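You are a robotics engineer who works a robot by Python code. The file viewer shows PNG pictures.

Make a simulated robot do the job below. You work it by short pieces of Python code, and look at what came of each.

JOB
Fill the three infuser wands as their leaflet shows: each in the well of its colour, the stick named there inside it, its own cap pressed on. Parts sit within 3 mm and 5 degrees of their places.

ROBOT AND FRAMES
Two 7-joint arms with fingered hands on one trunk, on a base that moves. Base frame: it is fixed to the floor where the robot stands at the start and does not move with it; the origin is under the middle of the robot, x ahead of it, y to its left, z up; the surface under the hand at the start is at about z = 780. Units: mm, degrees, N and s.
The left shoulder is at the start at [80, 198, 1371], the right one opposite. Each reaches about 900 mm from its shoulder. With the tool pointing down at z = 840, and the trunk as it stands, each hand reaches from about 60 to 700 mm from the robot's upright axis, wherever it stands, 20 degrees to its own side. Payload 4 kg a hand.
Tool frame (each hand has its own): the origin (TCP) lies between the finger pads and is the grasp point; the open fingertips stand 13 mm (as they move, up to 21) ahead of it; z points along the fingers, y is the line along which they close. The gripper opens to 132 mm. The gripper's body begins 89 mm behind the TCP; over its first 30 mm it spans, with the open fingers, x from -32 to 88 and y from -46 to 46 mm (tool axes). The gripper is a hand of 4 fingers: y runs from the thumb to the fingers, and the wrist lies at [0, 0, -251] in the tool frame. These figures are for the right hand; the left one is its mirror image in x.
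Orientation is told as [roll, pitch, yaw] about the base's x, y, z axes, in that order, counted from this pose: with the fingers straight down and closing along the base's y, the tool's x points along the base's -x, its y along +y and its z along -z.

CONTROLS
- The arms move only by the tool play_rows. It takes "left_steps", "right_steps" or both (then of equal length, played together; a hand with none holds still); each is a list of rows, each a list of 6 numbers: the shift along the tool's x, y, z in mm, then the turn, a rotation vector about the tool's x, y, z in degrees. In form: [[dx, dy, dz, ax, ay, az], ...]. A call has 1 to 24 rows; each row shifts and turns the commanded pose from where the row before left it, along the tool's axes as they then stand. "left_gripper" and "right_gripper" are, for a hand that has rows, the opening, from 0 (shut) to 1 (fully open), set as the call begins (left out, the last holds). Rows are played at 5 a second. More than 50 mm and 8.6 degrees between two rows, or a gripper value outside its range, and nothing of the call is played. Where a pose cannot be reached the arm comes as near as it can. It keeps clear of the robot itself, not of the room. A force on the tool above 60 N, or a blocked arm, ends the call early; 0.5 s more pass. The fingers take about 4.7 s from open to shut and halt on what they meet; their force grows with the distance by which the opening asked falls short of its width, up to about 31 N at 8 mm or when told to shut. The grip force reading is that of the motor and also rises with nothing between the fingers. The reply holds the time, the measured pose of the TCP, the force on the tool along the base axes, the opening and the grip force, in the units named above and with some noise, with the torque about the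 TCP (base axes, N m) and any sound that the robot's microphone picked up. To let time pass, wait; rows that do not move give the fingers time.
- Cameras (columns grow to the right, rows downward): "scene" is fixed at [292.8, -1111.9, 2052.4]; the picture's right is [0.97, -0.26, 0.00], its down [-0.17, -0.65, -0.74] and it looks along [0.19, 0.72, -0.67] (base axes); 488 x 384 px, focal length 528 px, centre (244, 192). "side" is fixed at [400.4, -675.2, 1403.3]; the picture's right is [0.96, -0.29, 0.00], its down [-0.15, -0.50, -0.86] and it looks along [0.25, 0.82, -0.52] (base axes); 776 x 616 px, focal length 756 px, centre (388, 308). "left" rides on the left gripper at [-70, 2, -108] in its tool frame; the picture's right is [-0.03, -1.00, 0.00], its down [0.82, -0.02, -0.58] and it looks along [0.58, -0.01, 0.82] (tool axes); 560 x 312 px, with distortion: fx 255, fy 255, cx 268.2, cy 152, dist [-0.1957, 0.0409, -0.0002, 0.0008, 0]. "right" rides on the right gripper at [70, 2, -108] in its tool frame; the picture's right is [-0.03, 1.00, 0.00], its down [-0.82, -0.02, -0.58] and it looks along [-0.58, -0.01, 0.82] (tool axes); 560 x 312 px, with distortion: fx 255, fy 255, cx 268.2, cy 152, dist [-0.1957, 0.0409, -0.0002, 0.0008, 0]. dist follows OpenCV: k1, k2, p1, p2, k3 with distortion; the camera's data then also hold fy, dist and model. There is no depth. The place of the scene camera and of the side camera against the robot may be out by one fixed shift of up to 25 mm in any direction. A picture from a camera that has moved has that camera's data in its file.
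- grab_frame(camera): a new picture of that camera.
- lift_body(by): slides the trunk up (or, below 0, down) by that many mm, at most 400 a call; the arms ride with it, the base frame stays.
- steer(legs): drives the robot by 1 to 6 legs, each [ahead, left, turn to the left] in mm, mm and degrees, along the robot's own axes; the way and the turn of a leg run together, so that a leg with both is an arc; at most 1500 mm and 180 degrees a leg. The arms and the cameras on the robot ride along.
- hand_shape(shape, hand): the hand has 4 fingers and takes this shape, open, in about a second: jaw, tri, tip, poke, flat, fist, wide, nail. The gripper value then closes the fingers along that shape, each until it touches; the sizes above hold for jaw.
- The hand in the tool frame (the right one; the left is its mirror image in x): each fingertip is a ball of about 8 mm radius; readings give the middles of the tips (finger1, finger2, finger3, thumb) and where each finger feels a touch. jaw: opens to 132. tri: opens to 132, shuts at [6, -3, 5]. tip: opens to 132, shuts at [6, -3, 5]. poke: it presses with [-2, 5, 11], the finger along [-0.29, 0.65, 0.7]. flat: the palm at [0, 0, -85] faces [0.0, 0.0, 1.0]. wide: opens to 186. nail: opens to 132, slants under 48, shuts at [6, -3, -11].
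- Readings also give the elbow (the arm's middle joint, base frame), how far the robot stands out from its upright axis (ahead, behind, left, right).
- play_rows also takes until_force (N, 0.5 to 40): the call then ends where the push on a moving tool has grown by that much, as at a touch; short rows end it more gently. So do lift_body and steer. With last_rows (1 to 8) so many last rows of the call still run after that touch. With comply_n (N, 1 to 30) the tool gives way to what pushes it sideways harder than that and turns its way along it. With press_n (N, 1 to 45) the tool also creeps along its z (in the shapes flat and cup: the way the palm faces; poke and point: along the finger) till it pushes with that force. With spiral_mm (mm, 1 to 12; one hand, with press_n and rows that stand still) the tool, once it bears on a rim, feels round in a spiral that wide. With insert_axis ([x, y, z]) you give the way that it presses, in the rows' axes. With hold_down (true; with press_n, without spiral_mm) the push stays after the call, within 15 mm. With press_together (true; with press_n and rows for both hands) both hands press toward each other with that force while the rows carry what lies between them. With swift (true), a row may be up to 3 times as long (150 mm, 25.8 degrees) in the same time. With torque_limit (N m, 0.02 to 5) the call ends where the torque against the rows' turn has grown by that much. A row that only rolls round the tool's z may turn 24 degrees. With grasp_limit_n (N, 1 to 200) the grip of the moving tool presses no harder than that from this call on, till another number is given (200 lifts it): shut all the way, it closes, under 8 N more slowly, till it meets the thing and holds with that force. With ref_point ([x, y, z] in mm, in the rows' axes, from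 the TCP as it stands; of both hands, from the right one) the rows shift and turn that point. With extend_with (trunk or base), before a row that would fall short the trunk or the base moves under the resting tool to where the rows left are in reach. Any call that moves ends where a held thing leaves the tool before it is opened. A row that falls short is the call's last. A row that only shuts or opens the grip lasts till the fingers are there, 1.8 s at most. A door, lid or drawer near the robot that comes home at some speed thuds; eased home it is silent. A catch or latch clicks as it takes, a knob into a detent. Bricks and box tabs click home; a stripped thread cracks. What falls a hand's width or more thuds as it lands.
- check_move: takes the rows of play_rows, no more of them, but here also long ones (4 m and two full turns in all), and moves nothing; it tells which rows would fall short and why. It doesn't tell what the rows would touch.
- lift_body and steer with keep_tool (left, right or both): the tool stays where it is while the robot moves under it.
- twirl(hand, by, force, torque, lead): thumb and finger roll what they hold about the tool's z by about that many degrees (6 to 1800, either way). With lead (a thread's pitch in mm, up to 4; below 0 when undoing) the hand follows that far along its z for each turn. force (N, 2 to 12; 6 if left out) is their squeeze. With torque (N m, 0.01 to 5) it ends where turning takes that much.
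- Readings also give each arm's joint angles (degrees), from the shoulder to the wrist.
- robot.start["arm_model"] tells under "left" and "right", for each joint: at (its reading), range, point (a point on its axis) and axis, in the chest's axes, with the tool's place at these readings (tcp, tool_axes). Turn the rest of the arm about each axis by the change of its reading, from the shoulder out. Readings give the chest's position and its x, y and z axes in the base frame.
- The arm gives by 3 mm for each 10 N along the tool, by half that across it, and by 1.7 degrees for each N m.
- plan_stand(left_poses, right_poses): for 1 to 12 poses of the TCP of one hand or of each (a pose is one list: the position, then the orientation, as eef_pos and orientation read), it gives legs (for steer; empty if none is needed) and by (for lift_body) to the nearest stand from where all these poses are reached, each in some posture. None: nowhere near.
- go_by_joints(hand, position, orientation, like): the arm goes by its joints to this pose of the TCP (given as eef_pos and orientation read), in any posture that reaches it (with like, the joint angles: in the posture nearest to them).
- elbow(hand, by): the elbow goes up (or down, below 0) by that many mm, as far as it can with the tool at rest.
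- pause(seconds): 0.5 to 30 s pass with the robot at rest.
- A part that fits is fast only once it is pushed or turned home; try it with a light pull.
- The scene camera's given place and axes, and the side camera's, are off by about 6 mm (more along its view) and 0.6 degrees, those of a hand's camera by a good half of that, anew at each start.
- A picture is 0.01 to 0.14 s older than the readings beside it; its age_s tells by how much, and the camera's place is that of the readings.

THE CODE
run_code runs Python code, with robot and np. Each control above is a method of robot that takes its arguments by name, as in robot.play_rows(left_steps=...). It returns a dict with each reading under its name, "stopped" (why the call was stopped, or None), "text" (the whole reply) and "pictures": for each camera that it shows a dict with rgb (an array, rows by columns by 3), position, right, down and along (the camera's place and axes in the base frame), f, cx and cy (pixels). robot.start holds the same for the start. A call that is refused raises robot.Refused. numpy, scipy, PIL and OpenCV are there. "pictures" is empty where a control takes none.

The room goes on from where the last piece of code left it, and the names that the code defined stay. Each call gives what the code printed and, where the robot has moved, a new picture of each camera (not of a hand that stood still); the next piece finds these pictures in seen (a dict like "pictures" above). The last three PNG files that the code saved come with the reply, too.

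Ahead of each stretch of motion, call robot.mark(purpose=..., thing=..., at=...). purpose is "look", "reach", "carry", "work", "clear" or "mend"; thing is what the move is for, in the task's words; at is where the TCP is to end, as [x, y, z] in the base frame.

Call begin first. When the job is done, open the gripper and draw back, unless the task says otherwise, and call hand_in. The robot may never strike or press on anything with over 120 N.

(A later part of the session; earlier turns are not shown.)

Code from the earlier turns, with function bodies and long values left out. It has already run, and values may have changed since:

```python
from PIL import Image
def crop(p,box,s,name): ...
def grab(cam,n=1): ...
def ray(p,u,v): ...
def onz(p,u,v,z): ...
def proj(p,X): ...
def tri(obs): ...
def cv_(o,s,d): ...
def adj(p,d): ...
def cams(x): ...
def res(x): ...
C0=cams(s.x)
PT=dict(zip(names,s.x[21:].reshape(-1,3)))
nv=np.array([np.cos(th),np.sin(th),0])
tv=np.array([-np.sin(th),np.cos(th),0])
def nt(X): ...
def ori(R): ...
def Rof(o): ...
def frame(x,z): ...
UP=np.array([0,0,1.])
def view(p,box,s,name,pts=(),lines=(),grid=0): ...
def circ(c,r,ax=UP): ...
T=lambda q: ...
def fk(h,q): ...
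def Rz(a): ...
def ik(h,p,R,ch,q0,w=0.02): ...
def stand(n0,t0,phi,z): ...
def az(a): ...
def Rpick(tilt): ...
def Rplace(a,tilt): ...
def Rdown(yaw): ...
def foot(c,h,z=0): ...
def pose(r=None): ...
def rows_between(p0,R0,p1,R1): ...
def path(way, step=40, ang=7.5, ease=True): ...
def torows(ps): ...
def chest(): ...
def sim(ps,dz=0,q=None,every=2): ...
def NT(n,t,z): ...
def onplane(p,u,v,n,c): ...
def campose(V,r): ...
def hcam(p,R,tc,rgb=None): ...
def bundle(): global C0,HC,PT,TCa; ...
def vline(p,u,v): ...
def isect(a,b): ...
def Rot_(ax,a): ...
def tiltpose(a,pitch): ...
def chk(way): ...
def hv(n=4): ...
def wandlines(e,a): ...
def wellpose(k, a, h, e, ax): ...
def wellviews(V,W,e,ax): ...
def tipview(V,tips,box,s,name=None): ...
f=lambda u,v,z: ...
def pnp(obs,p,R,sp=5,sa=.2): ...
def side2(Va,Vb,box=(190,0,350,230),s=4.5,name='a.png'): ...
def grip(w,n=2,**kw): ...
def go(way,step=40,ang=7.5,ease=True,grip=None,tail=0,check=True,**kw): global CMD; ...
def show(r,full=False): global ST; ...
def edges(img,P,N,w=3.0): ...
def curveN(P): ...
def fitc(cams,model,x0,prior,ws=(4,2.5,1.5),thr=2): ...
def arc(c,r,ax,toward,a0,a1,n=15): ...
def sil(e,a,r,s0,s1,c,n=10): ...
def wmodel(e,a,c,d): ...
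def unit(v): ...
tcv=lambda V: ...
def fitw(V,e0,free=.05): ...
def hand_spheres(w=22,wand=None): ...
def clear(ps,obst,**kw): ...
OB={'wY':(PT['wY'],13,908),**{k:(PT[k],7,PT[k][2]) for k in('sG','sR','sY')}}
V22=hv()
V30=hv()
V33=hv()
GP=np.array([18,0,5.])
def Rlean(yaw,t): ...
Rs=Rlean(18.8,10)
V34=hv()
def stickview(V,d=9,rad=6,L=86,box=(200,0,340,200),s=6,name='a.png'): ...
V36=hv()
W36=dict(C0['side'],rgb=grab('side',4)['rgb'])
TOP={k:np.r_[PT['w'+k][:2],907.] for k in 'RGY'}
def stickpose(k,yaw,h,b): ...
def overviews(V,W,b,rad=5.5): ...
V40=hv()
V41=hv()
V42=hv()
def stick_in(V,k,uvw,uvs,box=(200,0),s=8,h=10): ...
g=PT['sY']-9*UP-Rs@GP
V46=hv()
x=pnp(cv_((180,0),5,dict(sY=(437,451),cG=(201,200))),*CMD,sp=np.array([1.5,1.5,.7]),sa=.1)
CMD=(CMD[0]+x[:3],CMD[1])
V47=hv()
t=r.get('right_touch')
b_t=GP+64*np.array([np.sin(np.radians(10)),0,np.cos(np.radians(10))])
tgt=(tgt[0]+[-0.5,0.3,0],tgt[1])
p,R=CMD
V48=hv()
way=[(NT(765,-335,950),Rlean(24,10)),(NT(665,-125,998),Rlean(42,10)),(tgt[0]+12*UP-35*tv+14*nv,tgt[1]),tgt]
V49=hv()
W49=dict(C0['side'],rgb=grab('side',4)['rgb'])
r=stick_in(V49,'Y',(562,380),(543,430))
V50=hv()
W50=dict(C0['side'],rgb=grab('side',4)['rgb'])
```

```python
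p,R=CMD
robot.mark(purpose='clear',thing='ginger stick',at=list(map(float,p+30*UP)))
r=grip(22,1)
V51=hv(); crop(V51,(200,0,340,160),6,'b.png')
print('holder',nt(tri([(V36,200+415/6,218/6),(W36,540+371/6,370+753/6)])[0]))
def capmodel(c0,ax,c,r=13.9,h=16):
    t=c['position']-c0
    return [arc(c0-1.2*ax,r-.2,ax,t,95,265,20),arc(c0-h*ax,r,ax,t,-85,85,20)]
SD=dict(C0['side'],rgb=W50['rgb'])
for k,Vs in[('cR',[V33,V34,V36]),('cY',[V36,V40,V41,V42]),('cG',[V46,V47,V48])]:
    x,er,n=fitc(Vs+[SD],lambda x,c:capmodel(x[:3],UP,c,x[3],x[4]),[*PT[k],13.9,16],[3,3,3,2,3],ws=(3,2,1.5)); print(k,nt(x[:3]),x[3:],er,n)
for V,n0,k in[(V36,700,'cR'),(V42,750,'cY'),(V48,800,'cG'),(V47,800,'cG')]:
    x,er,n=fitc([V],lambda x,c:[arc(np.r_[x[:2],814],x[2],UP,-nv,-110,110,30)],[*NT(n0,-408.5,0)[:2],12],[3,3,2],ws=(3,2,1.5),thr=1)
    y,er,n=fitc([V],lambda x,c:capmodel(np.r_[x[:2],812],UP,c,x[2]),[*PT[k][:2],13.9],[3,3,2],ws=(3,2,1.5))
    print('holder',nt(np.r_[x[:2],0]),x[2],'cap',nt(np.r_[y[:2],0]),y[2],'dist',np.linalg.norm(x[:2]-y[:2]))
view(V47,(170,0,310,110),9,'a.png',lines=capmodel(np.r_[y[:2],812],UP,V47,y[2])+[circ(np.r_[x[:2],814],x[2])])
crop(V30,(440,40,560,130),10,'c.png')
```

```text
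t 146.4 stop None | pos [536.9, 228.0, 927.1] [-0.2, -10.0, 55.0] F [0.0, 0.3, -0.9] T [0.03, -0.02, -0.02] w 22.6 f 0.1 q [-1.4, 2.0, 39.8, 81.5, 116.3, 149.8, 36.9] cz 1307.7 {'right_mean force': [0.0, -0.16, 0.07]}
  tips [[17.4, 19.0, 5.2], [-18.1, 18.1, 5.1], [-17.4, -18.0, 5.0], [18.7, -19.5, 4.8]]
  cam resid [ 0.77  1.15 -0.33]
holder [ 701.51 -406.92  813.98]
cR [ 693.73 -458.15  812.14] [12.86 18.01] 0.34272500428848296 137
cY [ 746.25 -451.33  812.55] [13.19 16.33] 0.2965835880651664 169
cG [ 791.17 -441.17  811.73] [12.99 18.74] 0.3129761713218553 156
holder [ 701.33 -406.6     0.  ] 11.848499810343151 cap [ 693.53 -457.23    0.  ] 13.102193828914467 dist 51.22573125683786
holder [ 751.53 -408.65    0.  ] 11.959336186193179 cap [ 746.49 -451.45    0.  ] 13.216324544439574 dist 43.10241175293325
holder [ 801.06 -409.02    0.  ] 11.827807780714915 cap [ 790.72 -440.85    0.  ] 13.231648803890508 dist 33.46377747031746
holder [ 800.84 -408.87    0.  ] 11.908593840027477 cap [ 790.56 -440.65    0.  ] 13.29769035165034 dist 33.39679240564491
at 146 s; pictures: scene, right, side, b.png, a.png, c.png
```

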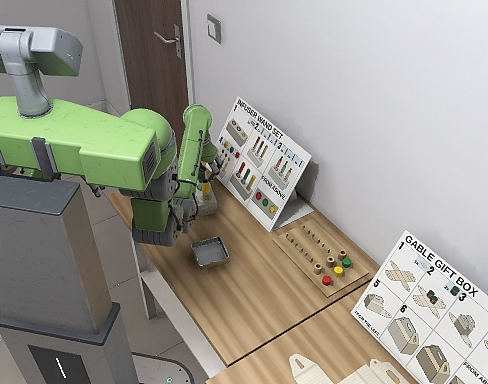

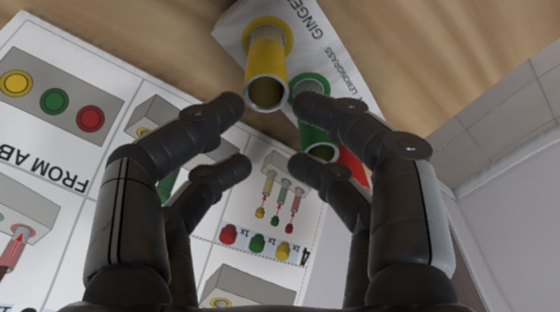

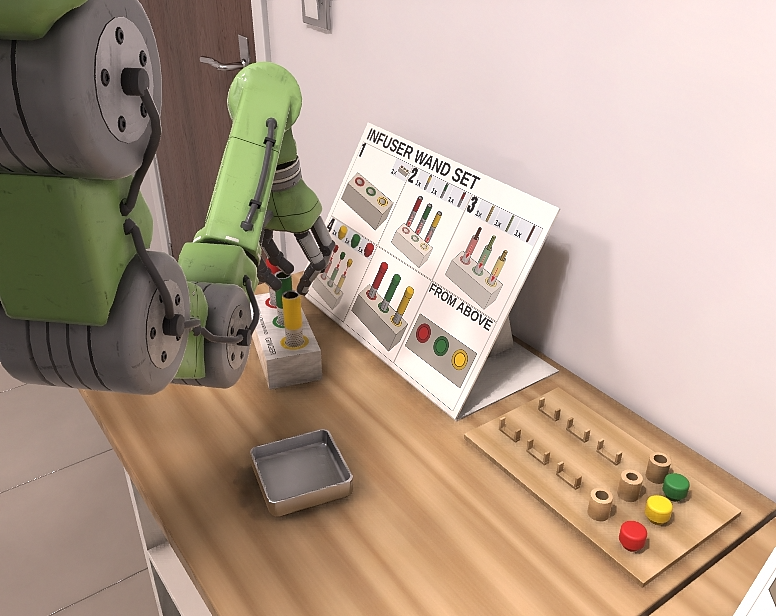

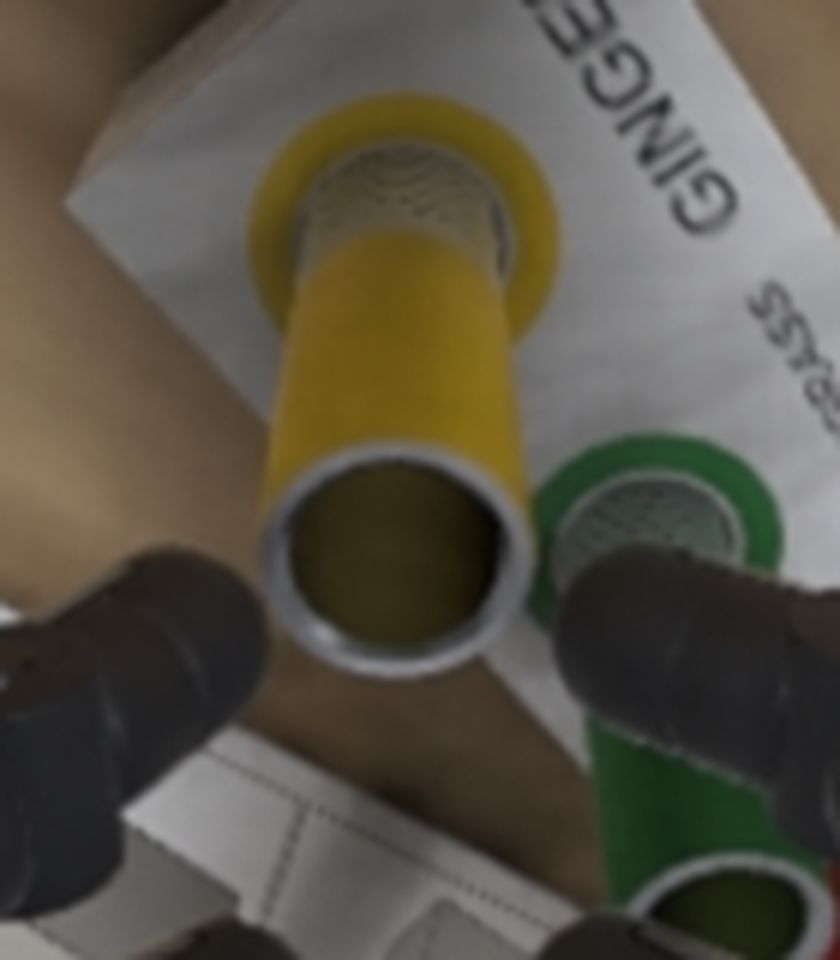

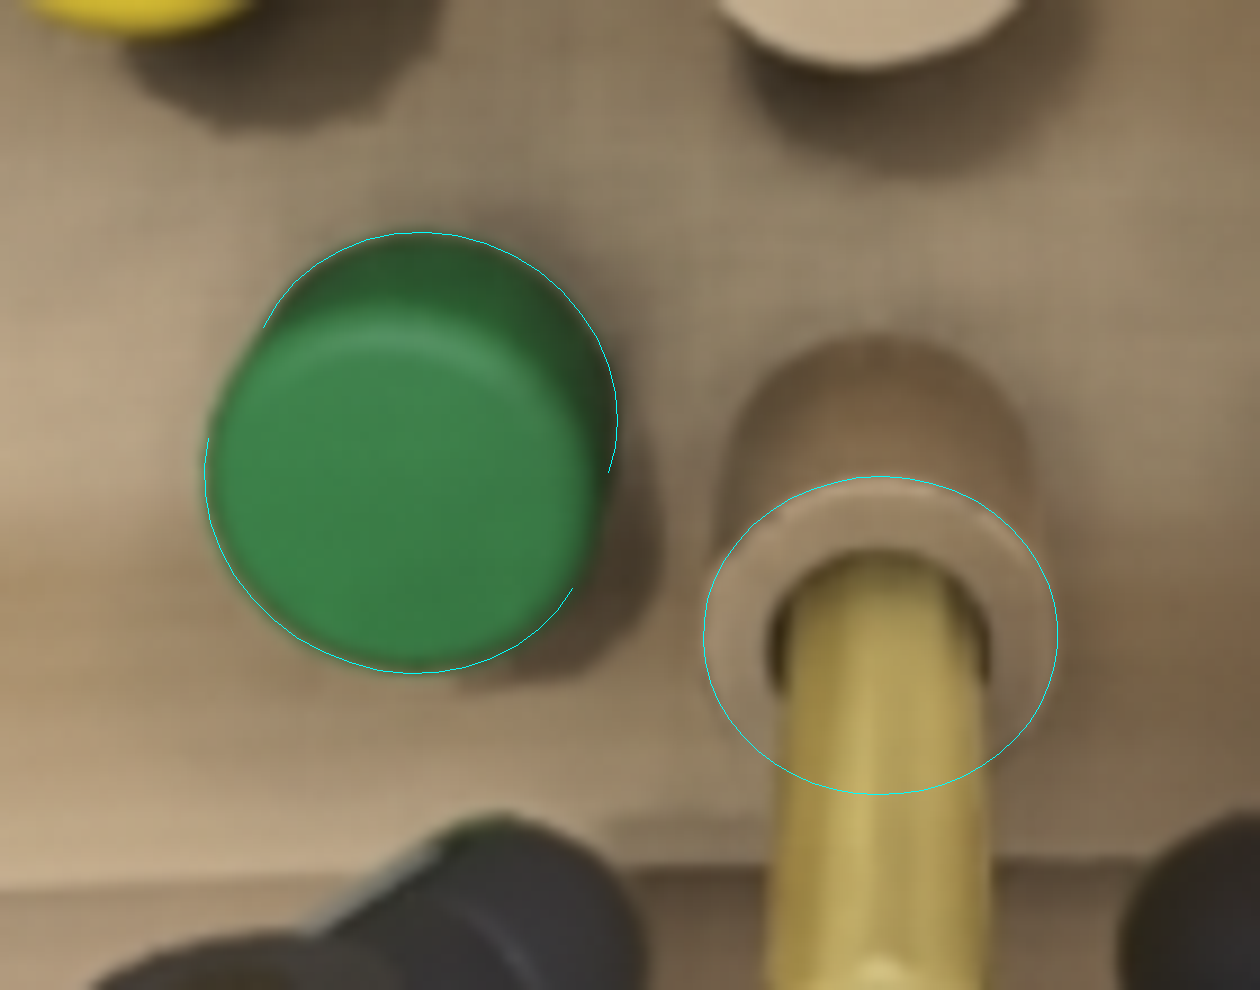

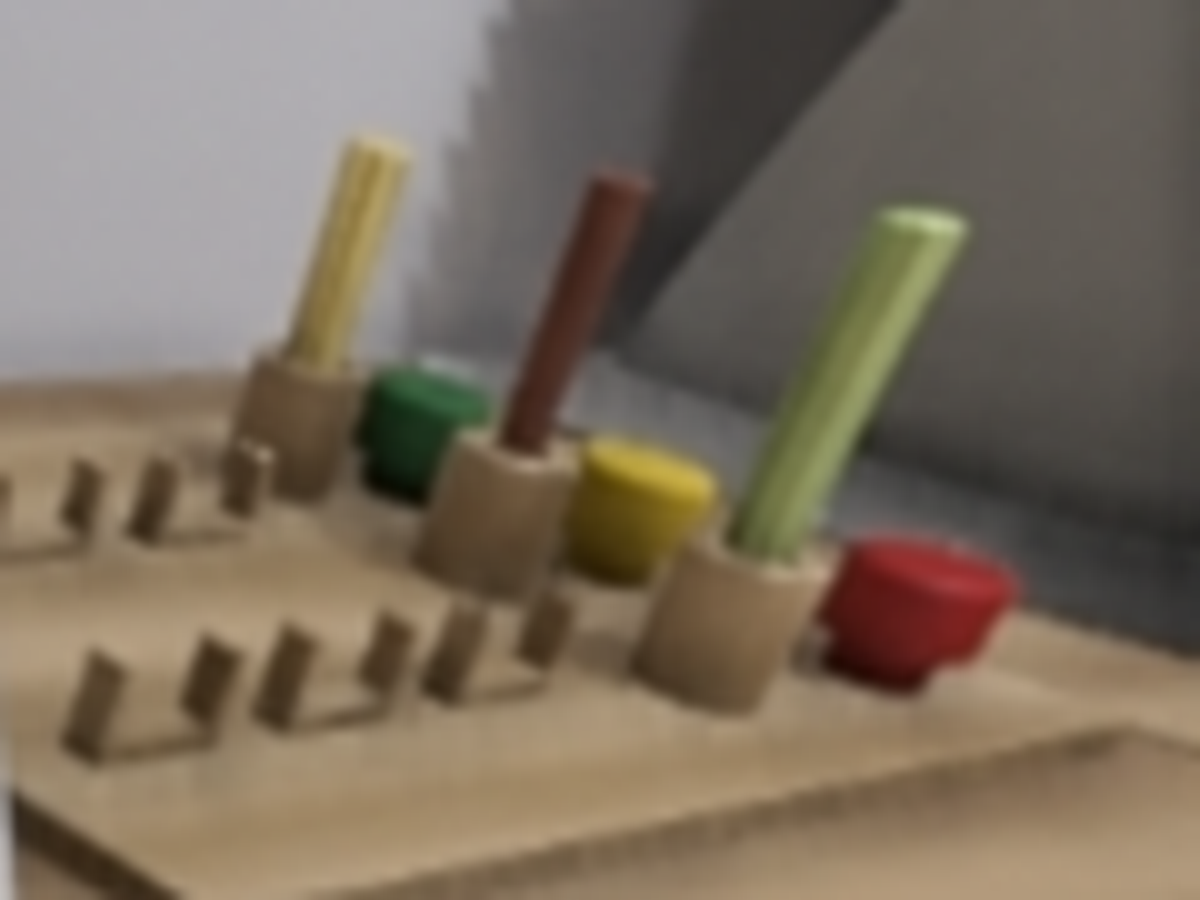

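```python
PT['cR']=NT(693.5,-458,812); PT['cY']=NT(746.2,-451.3,812); PT['cG']=NT(790.7,-440.8,812)
CMD=(CMD[0]+[0.8,0,0],CMD[1]); p,R=CMD
Rc=Rdown(14); g=PT['cR']-2*UP
robot.mark(purpose='reach',thing='red cap',at=list(map(float,g)))
way=[(p+26*UP-6*tv,R),(NT(650,-140,945),Rlean(38,6)),(g+75*UP+45*tv,Rdown(16)),(g+32*UP,Rc)]
assert clear(path(way),OB,w=22)>5
r=go(way,step=36,grip=18); print(r['right_fingertips'])
V52=hv()
view(V52,(180,20,360,220),5,'a.png',lines=sum([capmodel(PT[k],UP,V52,13.2) for k in('cR','cY','cG')],[])+[circ(NT(n0,-408.6,814),11.9) for n0 in(701,751,801)])
```

```text
{'wY': 26.9, 'wR': 75.0, 'wG': 36.2, 'leaf': 61.9, 'wall': 129.1}
t 151.2 stop None | pos [804.7, -209.0, 841.5] [0.0, 0.1, 13.8] F [0.2, 0.1, 0.0] T [0.01, 0.0, 0.0] w 18.1 f 0.2 q [65.8, 11.9, 29.0, 66.1, 128.8, 136.2, 22.1] cz 1308.5 {}
  resid [ 0.6   1.07 -0.5  -0.02  0.1  -0.2 ]
[[17.9, 17.9, 5.1], [-17.9, 17.3, 5.1], [-17.6, -17.3, 5.6], [17.7, -17.0, 5.4]]
  cam resid [1.31 0.27 0.2 ]
at 151 s; pictures: scene, right, side, a.png
```

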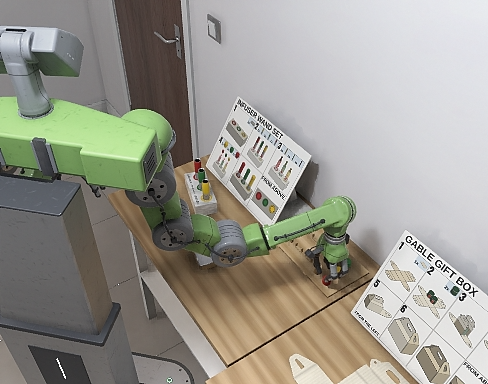

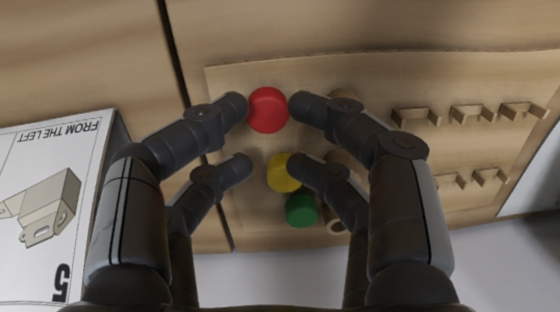

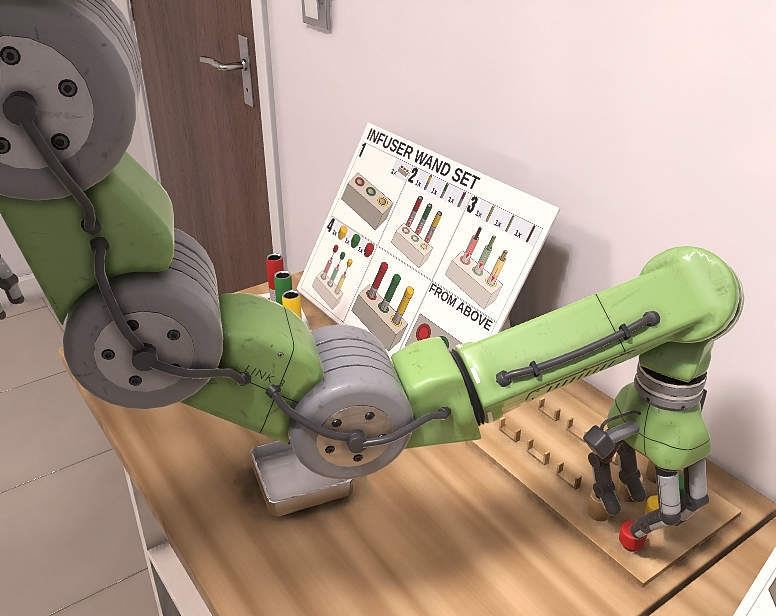

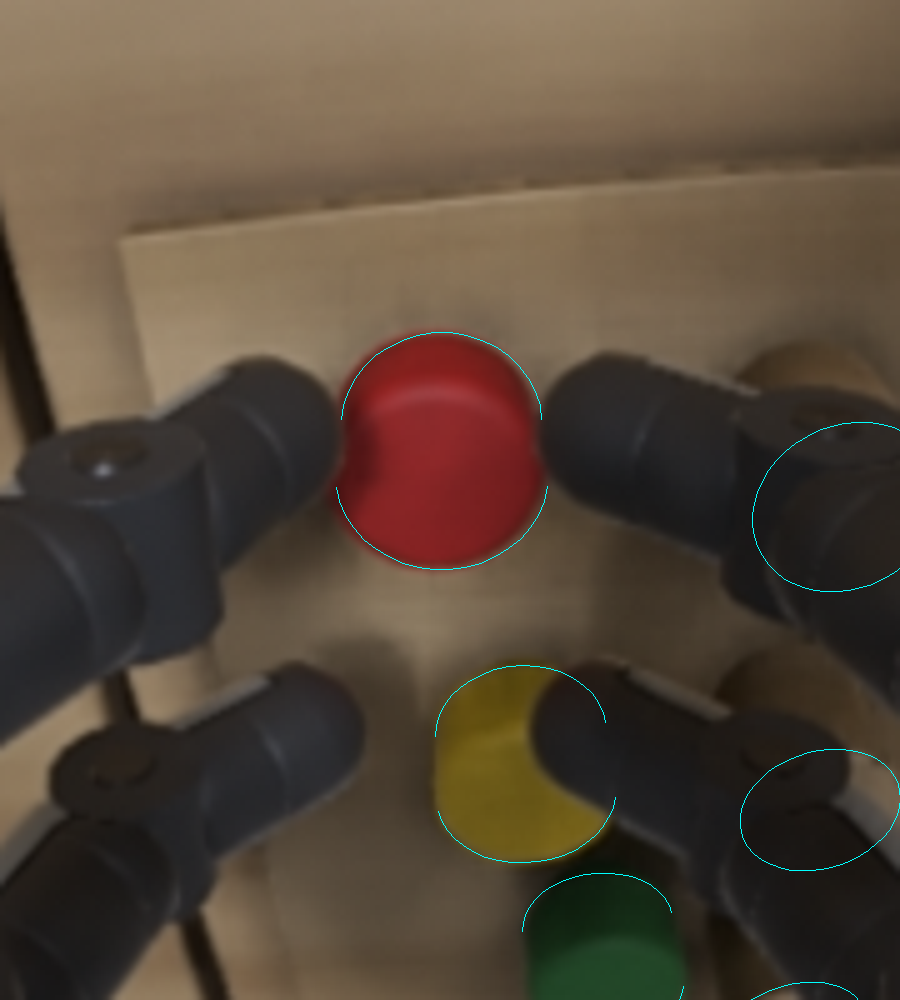

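```python
g=g+Rc@[0,-0.5,0]
r=go([(g,Rc)],step=8,until_force=4,check=False)
V53=hv()
assert not r['stopped']
r=grip(0,2,grasp_limit_n=7)
V54=hv(); W54=dict(C0['side'],rgb=grab('side',4)['rgb'])
CT=np.array([0,0,-2.]); TZ=np.array([0,0,-1.])
def capview(V,name=None): return view(tcv(V),(200,60,340,200),5,name,lines=capmodel(CT,TZ,TCa,13.2))
Image.fromarray(np.hstack([capview(V53),capview(V54)])).save('a.png')
```

```text
t 153.1 stop None | pos [805.5, -211.3, 810.8] [0.0, 0.1, 13.8] F [0.2, -0.4, -0.2] T [0.0, -0.03, -0.03] w 18.1 f 0.2 q [65.9, 13.4, 23.7, 65.3, 134.1, 128.3, 27.4] cz 1308.5 {}
  resid [ 1.28 -0.74  0.8  -0.02  0.1  -0.2 ]
  cam resid [ 0.78 -0.65 -0.8 ]
t 154.9 stop None | pos [804.7, -211.7, 811.0] [0.0, 0.1, 13.8] F [0.7, 0.9, -0.6] T [-0.01, -0.03, -0.01] w 0.0 f 6.6 q [66.0, 13.4, 23.8, 65.4, 134.0, 128.4, 27.3] cz 1308.5 {'right_mean force': [-0.05, 0.16, 0.28]}
  tips [[18.0, 7.7, 5.4], [-18.9, 6.8, 5.0], [-18.9, -4.5, 5.1], [19.1, -3.8, 5.9]]
  cam resid [ 0.58 -0.95 -0.3 ]
at 155 s; pictures: scene, right, side, a.png
```

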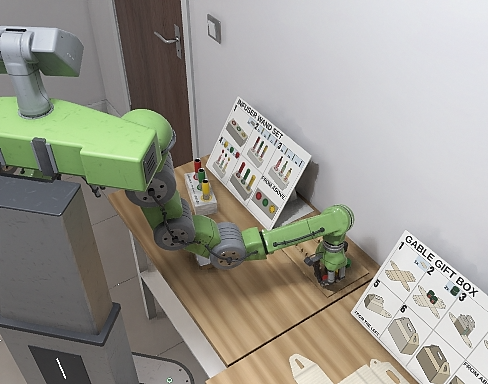

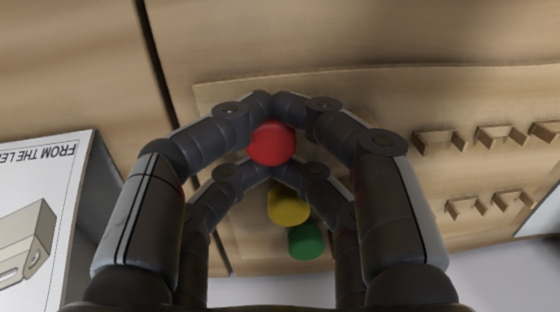

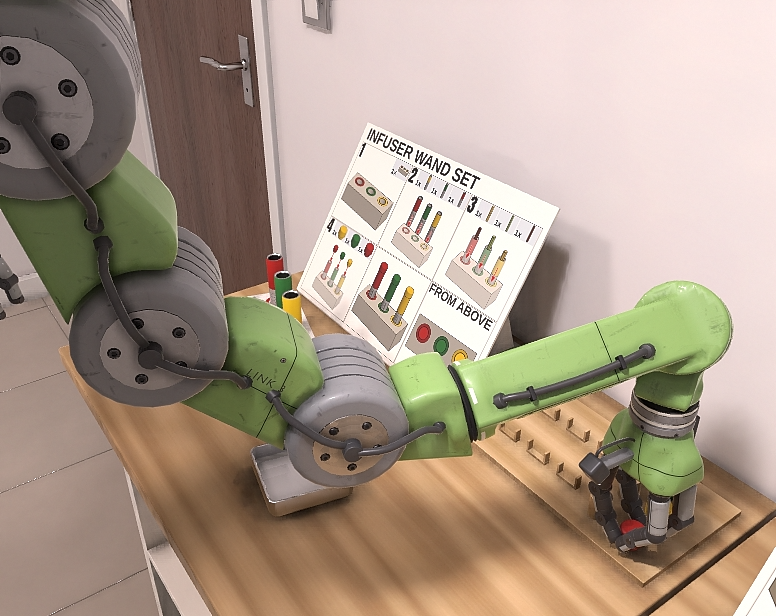

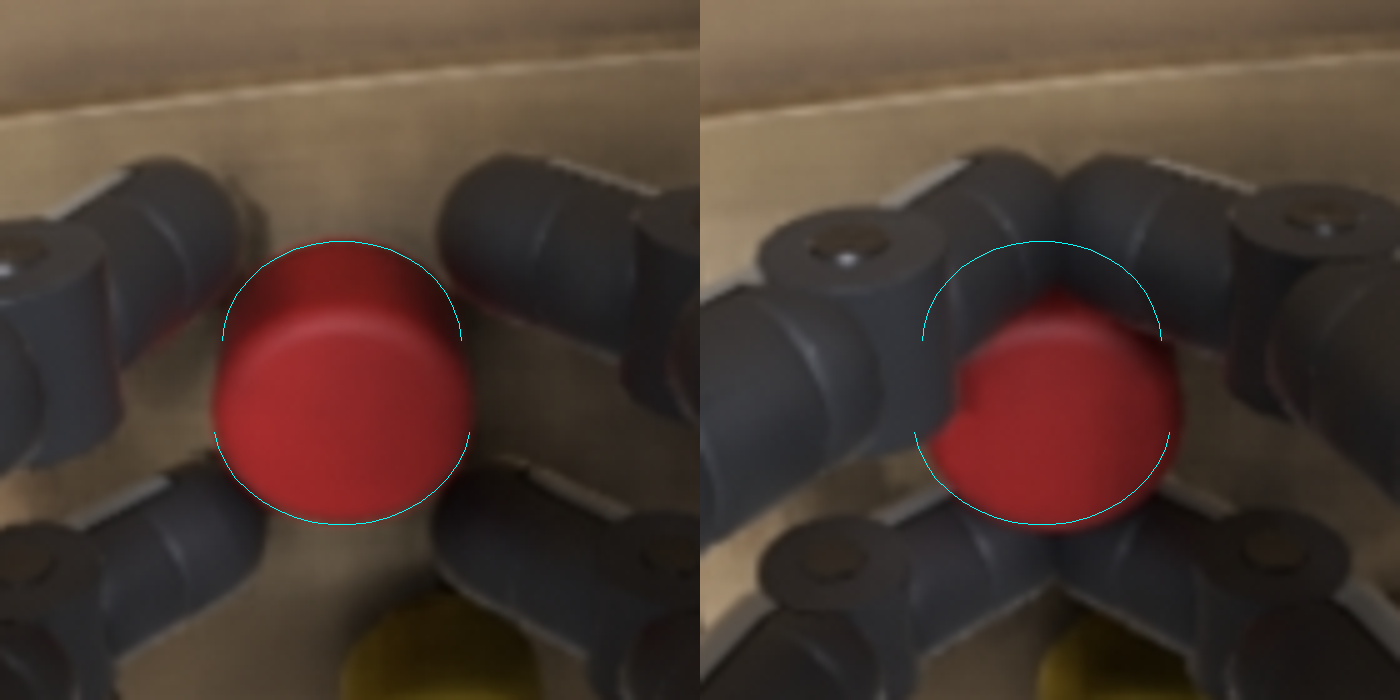

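```python
robot.mark(purpose='carry',thing='red cap',at=[525,329,921])
r=go([(g+6*UP,Rc)],step=3,check=False)
V55=hv()
Image.fromarray(np.hstack([capview(V54),capview(V55)])).save('a.png')
```

```text
t 155.6 stop None | pos [807.5, -212.3, 816.9] [-0.1, 0.0, 13.9] F [-1.1, -0.1, -0.1] T [-0.02, 0.02, -0.01] w 0.0 f 7.1 q [65.9, 13.3, 24.6, 65.5, 133.2, 129.7, 26.4] cz 1308.5 {}
  resid [ 3.28 -1.74  0.9  -0.1  -0.02 -0.1 ]
  cam resid [ 1.58 -1.45  1.4 ]
at 156 s; pictures: scene, right, side, a.png
```

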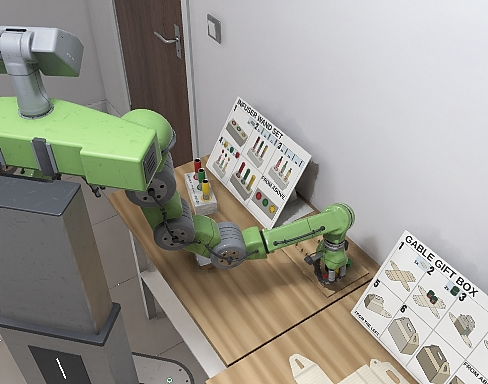

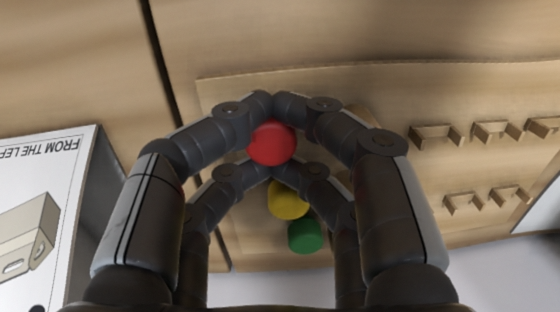

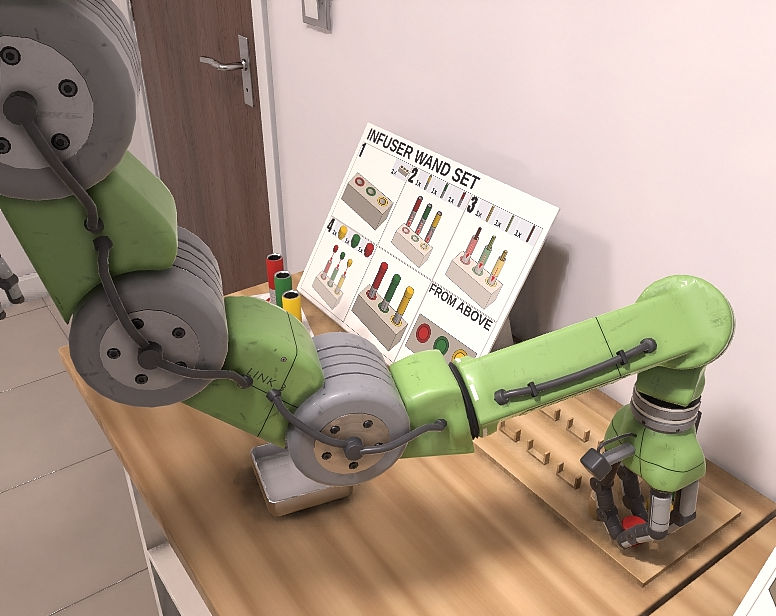

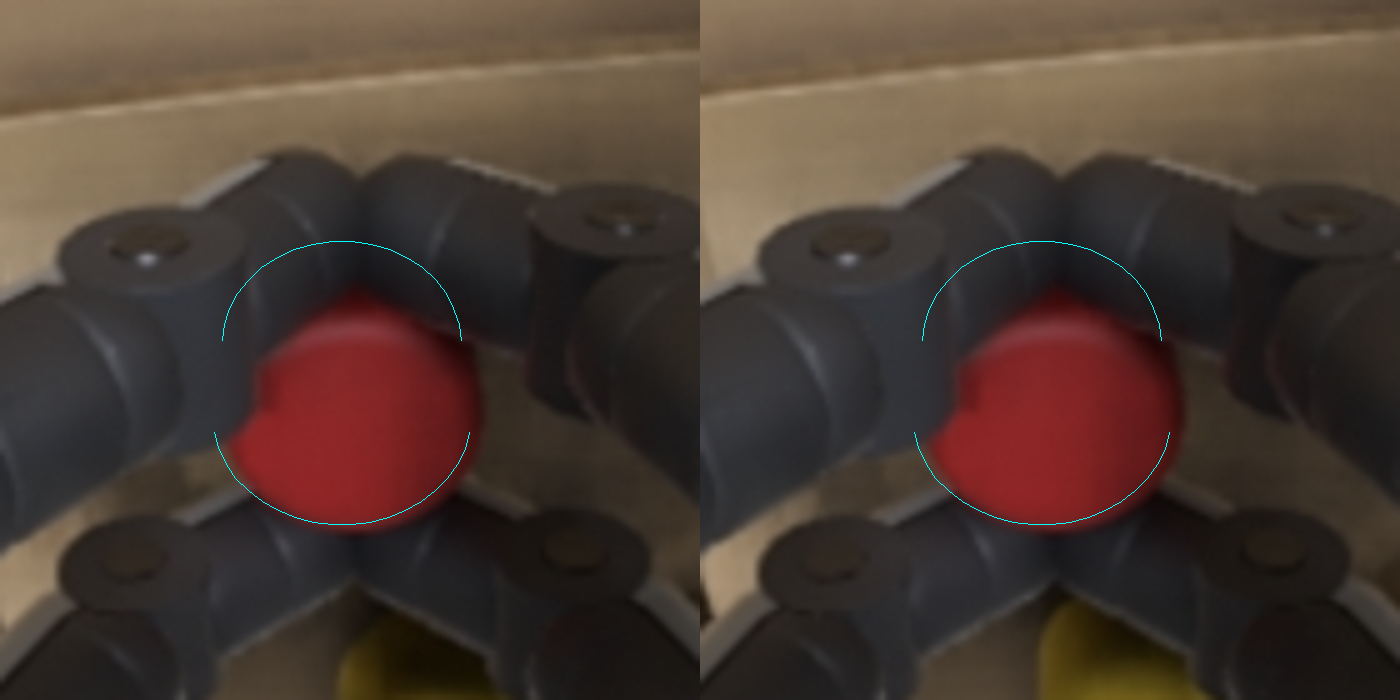

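```python
c_t=np.array([0,1.4,-3.4]); Rp=Rdown(14)
def cappose(k,h,c_t): return TOP[k]+(h+25.7)*UP-Rp@c_t-[1.2,-0.4,0],Rp
tgt=cappose('R',42,c_t); p,R=CMD
way=[(p+30*UP,R),(NT(695,-380,895),Rlean(14,2)),(NT(665,-80,975),Rlean(14,4)),(tgt[0]+10*UP-35*tv+10*nv,Rp),tgt]
assert clear(path([CMD]+way),OB,w=5)>5
r=go(way,step=34)
V56=hv(); W56=dict(C0['side'],rgb=grab('side',4)['rgb'])
def wandtop_model(k,c,T,rim=True):
    t=c['position']-T; e=T-114.3*UP
    L=sil(e,UP,12.26,69,100 if not rim else 110,c)+[arc(e+65.5*UP,12.26,UP,t,-60,60)]
    if rim: L+=[arc(T,12.2,UP,t,-70,70)]
    return L
def capviews(V,W,k,c_t,T=None):
    p,R=CMD; C=p+R@c_t; T=TOP[k] if T is None else T
    view(V,(200,10,340,170),7,'a.png',lines=wandtop_model(k,V,T)+[circ(T-(907-829.7)*UP,19.7),circ(C-1.2*UP,13)])
    view(W,(235,195,325,325),9,'b.png',lines=[circ(TOP[k],12.2),circ(C-16*UP,13.2),circ(C-25.7*UP,8.5)])
capviews(V56,W56,'R',c_t)
```

```text
{'wY': 63.7, 'wR': 48.7, 'wG': 56.1, 'leaf': 53.3, 'wall': 129.5}
t 161.8 stop None | pos [524.3, 328.2, 973.3] [-0.2, -0.3, 13.7] F [0.2, -0.1, 0.1] T [-0.01, 0.04, -0.03] w 0.0 f 7.9 q [-6.3, 34.3, 27.5, 54.8, 110.7, 158.2, 76.4] cz 1307.7 {}
  resid [ 0.37  0.28  2.   -0.12 -0.34 -0.3 ]
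  cam resid [ 1.18  0.88 -0.  ]
at 162 s; pictures: scene, right, side, a.png, b.png
```

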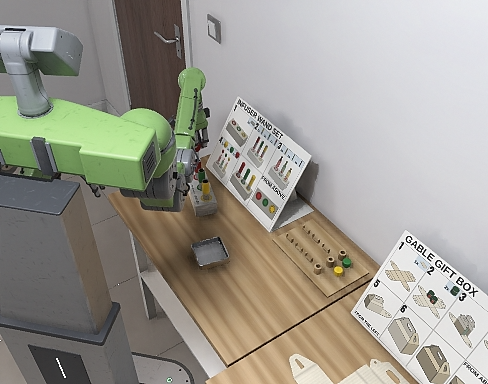

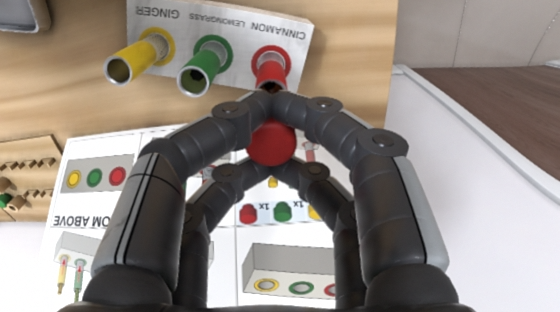

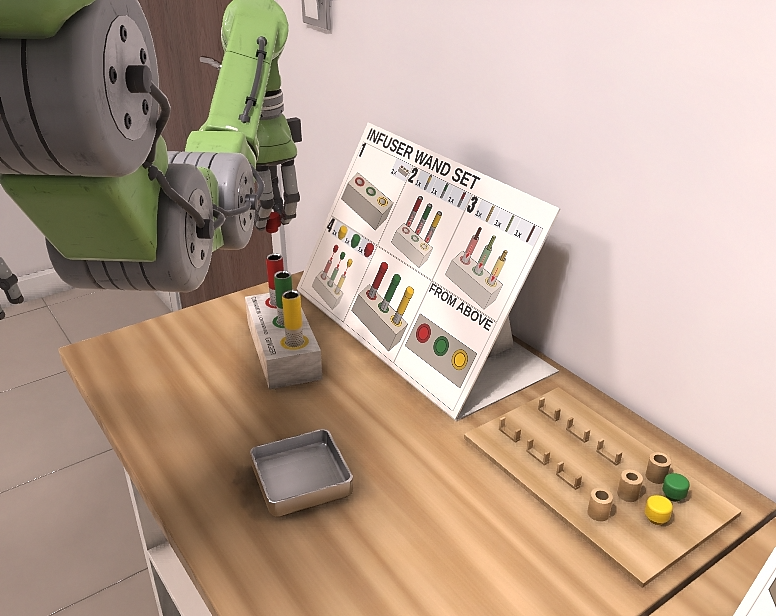

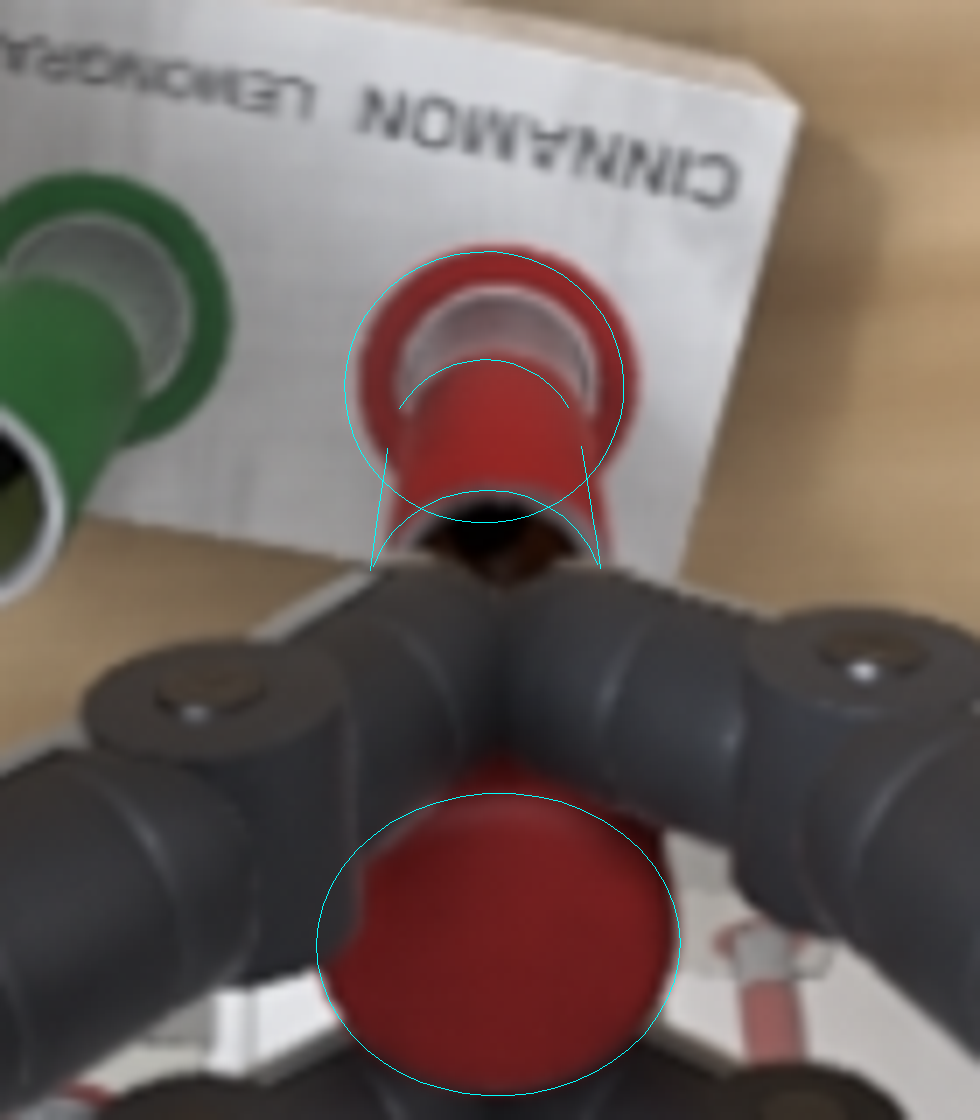

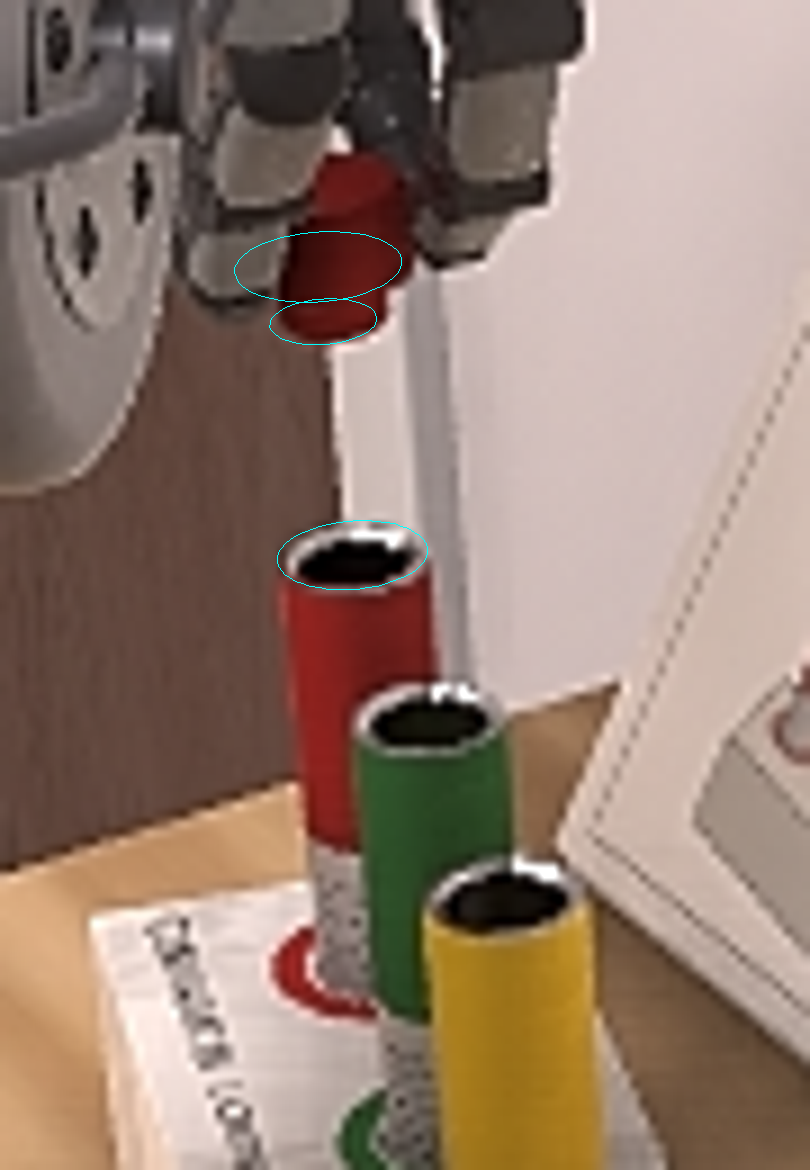

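```python
def fit_top(V,k,rim):
    m=lambda x,c:wandtop_model(k,c,np.r_[x,907],rim) if rim else sil(np.r_[x,792.7],UP,12.26,68,86,c)+[arc(np.r_[x,858.2],12.26,UP,c['position']-TOP[k],-60,60)]
    x,er,n=fitc([V],m,TOP[k][:2],[5,5]); T=np.r_[x,907]
    y,er2,n2=fitc([V],lambda x,c:[arc(np.r_[x,829.7],19.7,UP,c['position']-TOP[k],-105,105,30)],TOP[k][:2],[5,5])
    d=(T-CMD[0]-CMD[1]@c_t)*[1,1,0]; print('top',T-TOP[k],'ring',y-TOP[k][:2],'corr',d,round(er,2),n); return T,d
T,d=fit_top(V56,'R',True); fit_top(V56,'R',False)
p,R=CMD; d=np.array([0.5,0.9,0])
r=go([(p+d-20*UP,R),(p+d-38*UP,R)],step=9,check=False)
V57=hv(); W57=dict(C0['side'],rgb=grab('side',4)['rgb']); T,d=fit_top(V57,'R',False); capviews(V57,W57,'R',c_t,T)
```

```text
top [-1.    1.31  0.  ] ring [-1.15  1.7 ] corr [ 0.2   0.91 -0.  ] 0.15 41
top [-0.99  1.43  0.  ] ring [-1.15  1.7 ] corr [ 0.21  1.03 -0.  ] 0.15 30
t 163.4 stop None | pos [526.7, 326.4, 933.3] [-0.2, -0.3, 13.7] F [0.6, -0.5, 0.9] T [0.03, -0.02, 0.0] w 0.0 f 6.9 q [-6.2, 34.3, 21.0, 57.0, 120.5, 146.8, 86.1] cz 1308.2 {}
  resid [ 2.27 -2.42 -0.   -0.12 -0.34 -0.3 ]
  cam resid [ 1.18  0.28 -2.1 ]
top [-0.67  1.93  0.  ] ring [-0.97  2.37] corr [ 0.03  0.63 -0.  ] 0.14 21
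at 163 s; pictures: scene, right, side, a.png, b.png
```

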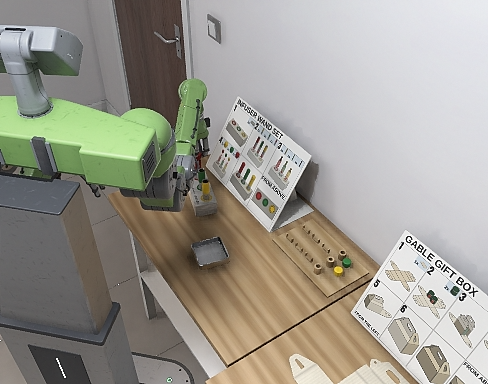

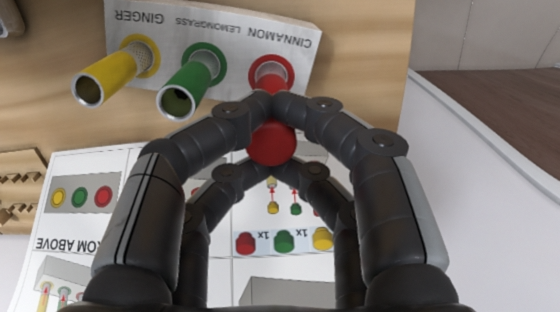

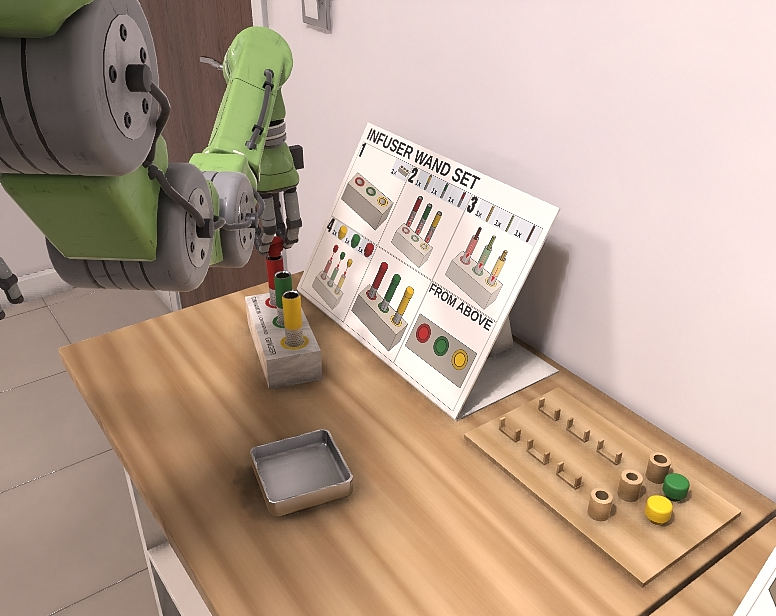

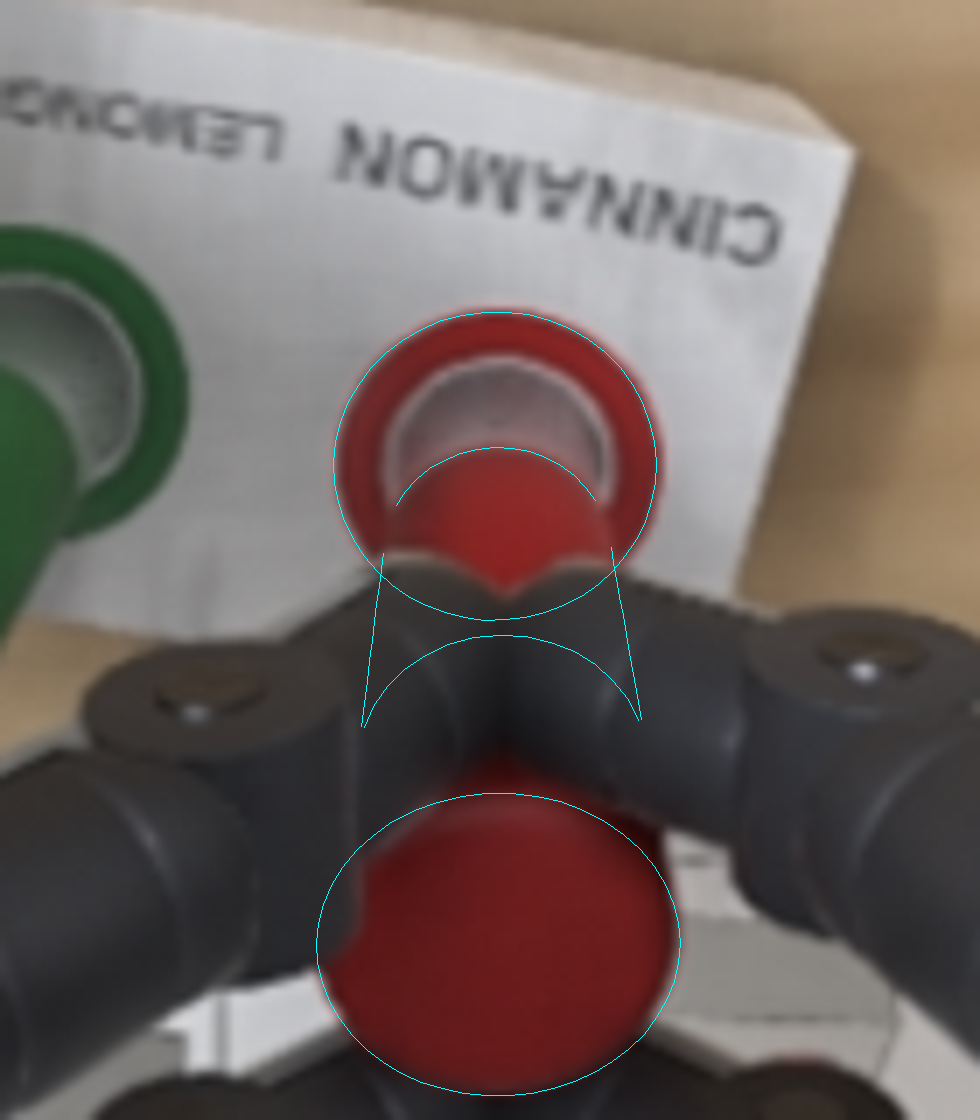

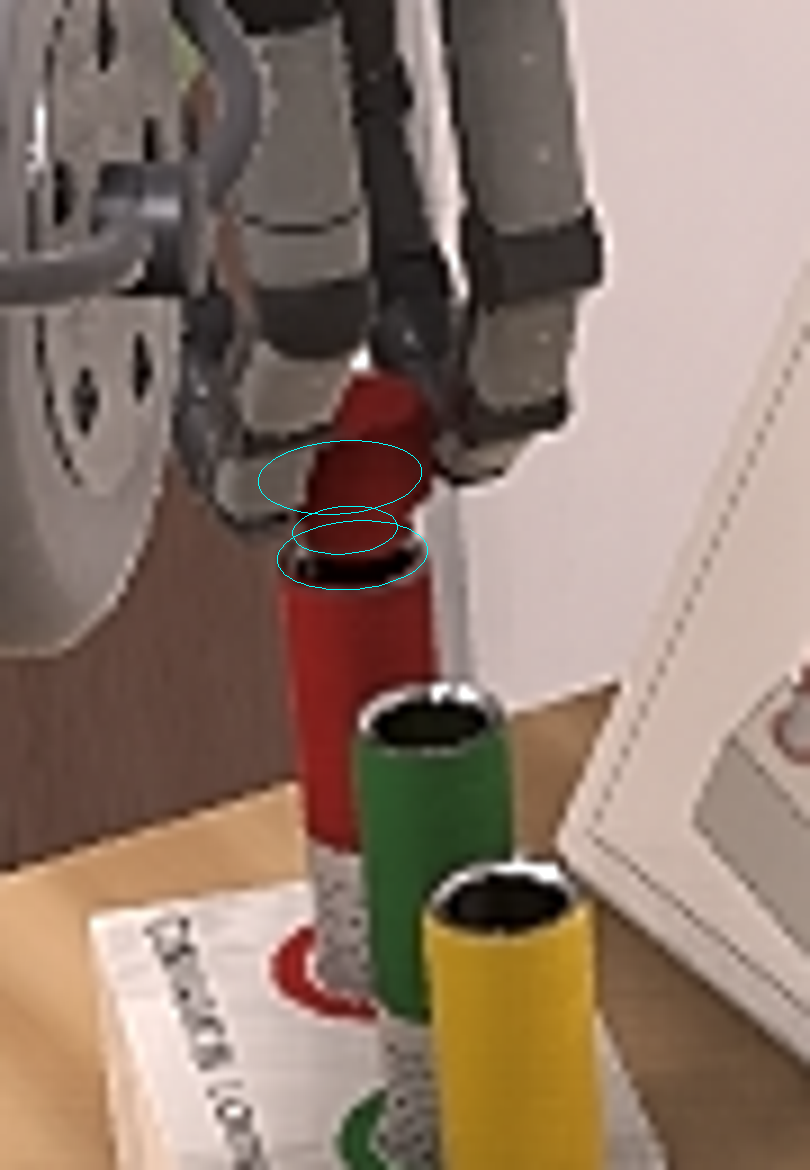

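```python
p,R=CMD; d=np.array([0.0,0.7,0])
r=go([(p+d-3*UP,R),(p+d-13*UP,R)],step=1.5,until_force=8,check=False,ease=False,tail=2)
V58=hv(); W58=dict(C0['side'],rgb=grab('side',4)['rgb']); T,d=fit_top(V58,'R',False); capviews(V58,W58,'R',c_t,T)
```

```text
t 165.9 stop None | pos [526.9, 328.5, 920.5] [-0.1, -0.3, 13.7] F [-0.5, 0.3, 1.4] T [-0.04, 0.02, 0.0] w 0.0 f 6.9 q [-6.2, 34.9, 18.5, 57.4, 123.1, 143.5, 88.7] cz 1308.2 {'right_mean force': [-0.5, -0.09, 1.95]}
  resid [ 2.47 -1.02  0.2  -0.03 -0.32 -0.3 ]
  cam resid [ 0.38 -0.32  0.7 ]
top [-0.87  1.36  0.  ] ring [-1.66  2.  ] corr [-0.17 -0.64 -0.  ] 0.34 26
at 166 s; pictures: scene, right, side, a.png, b.png
```

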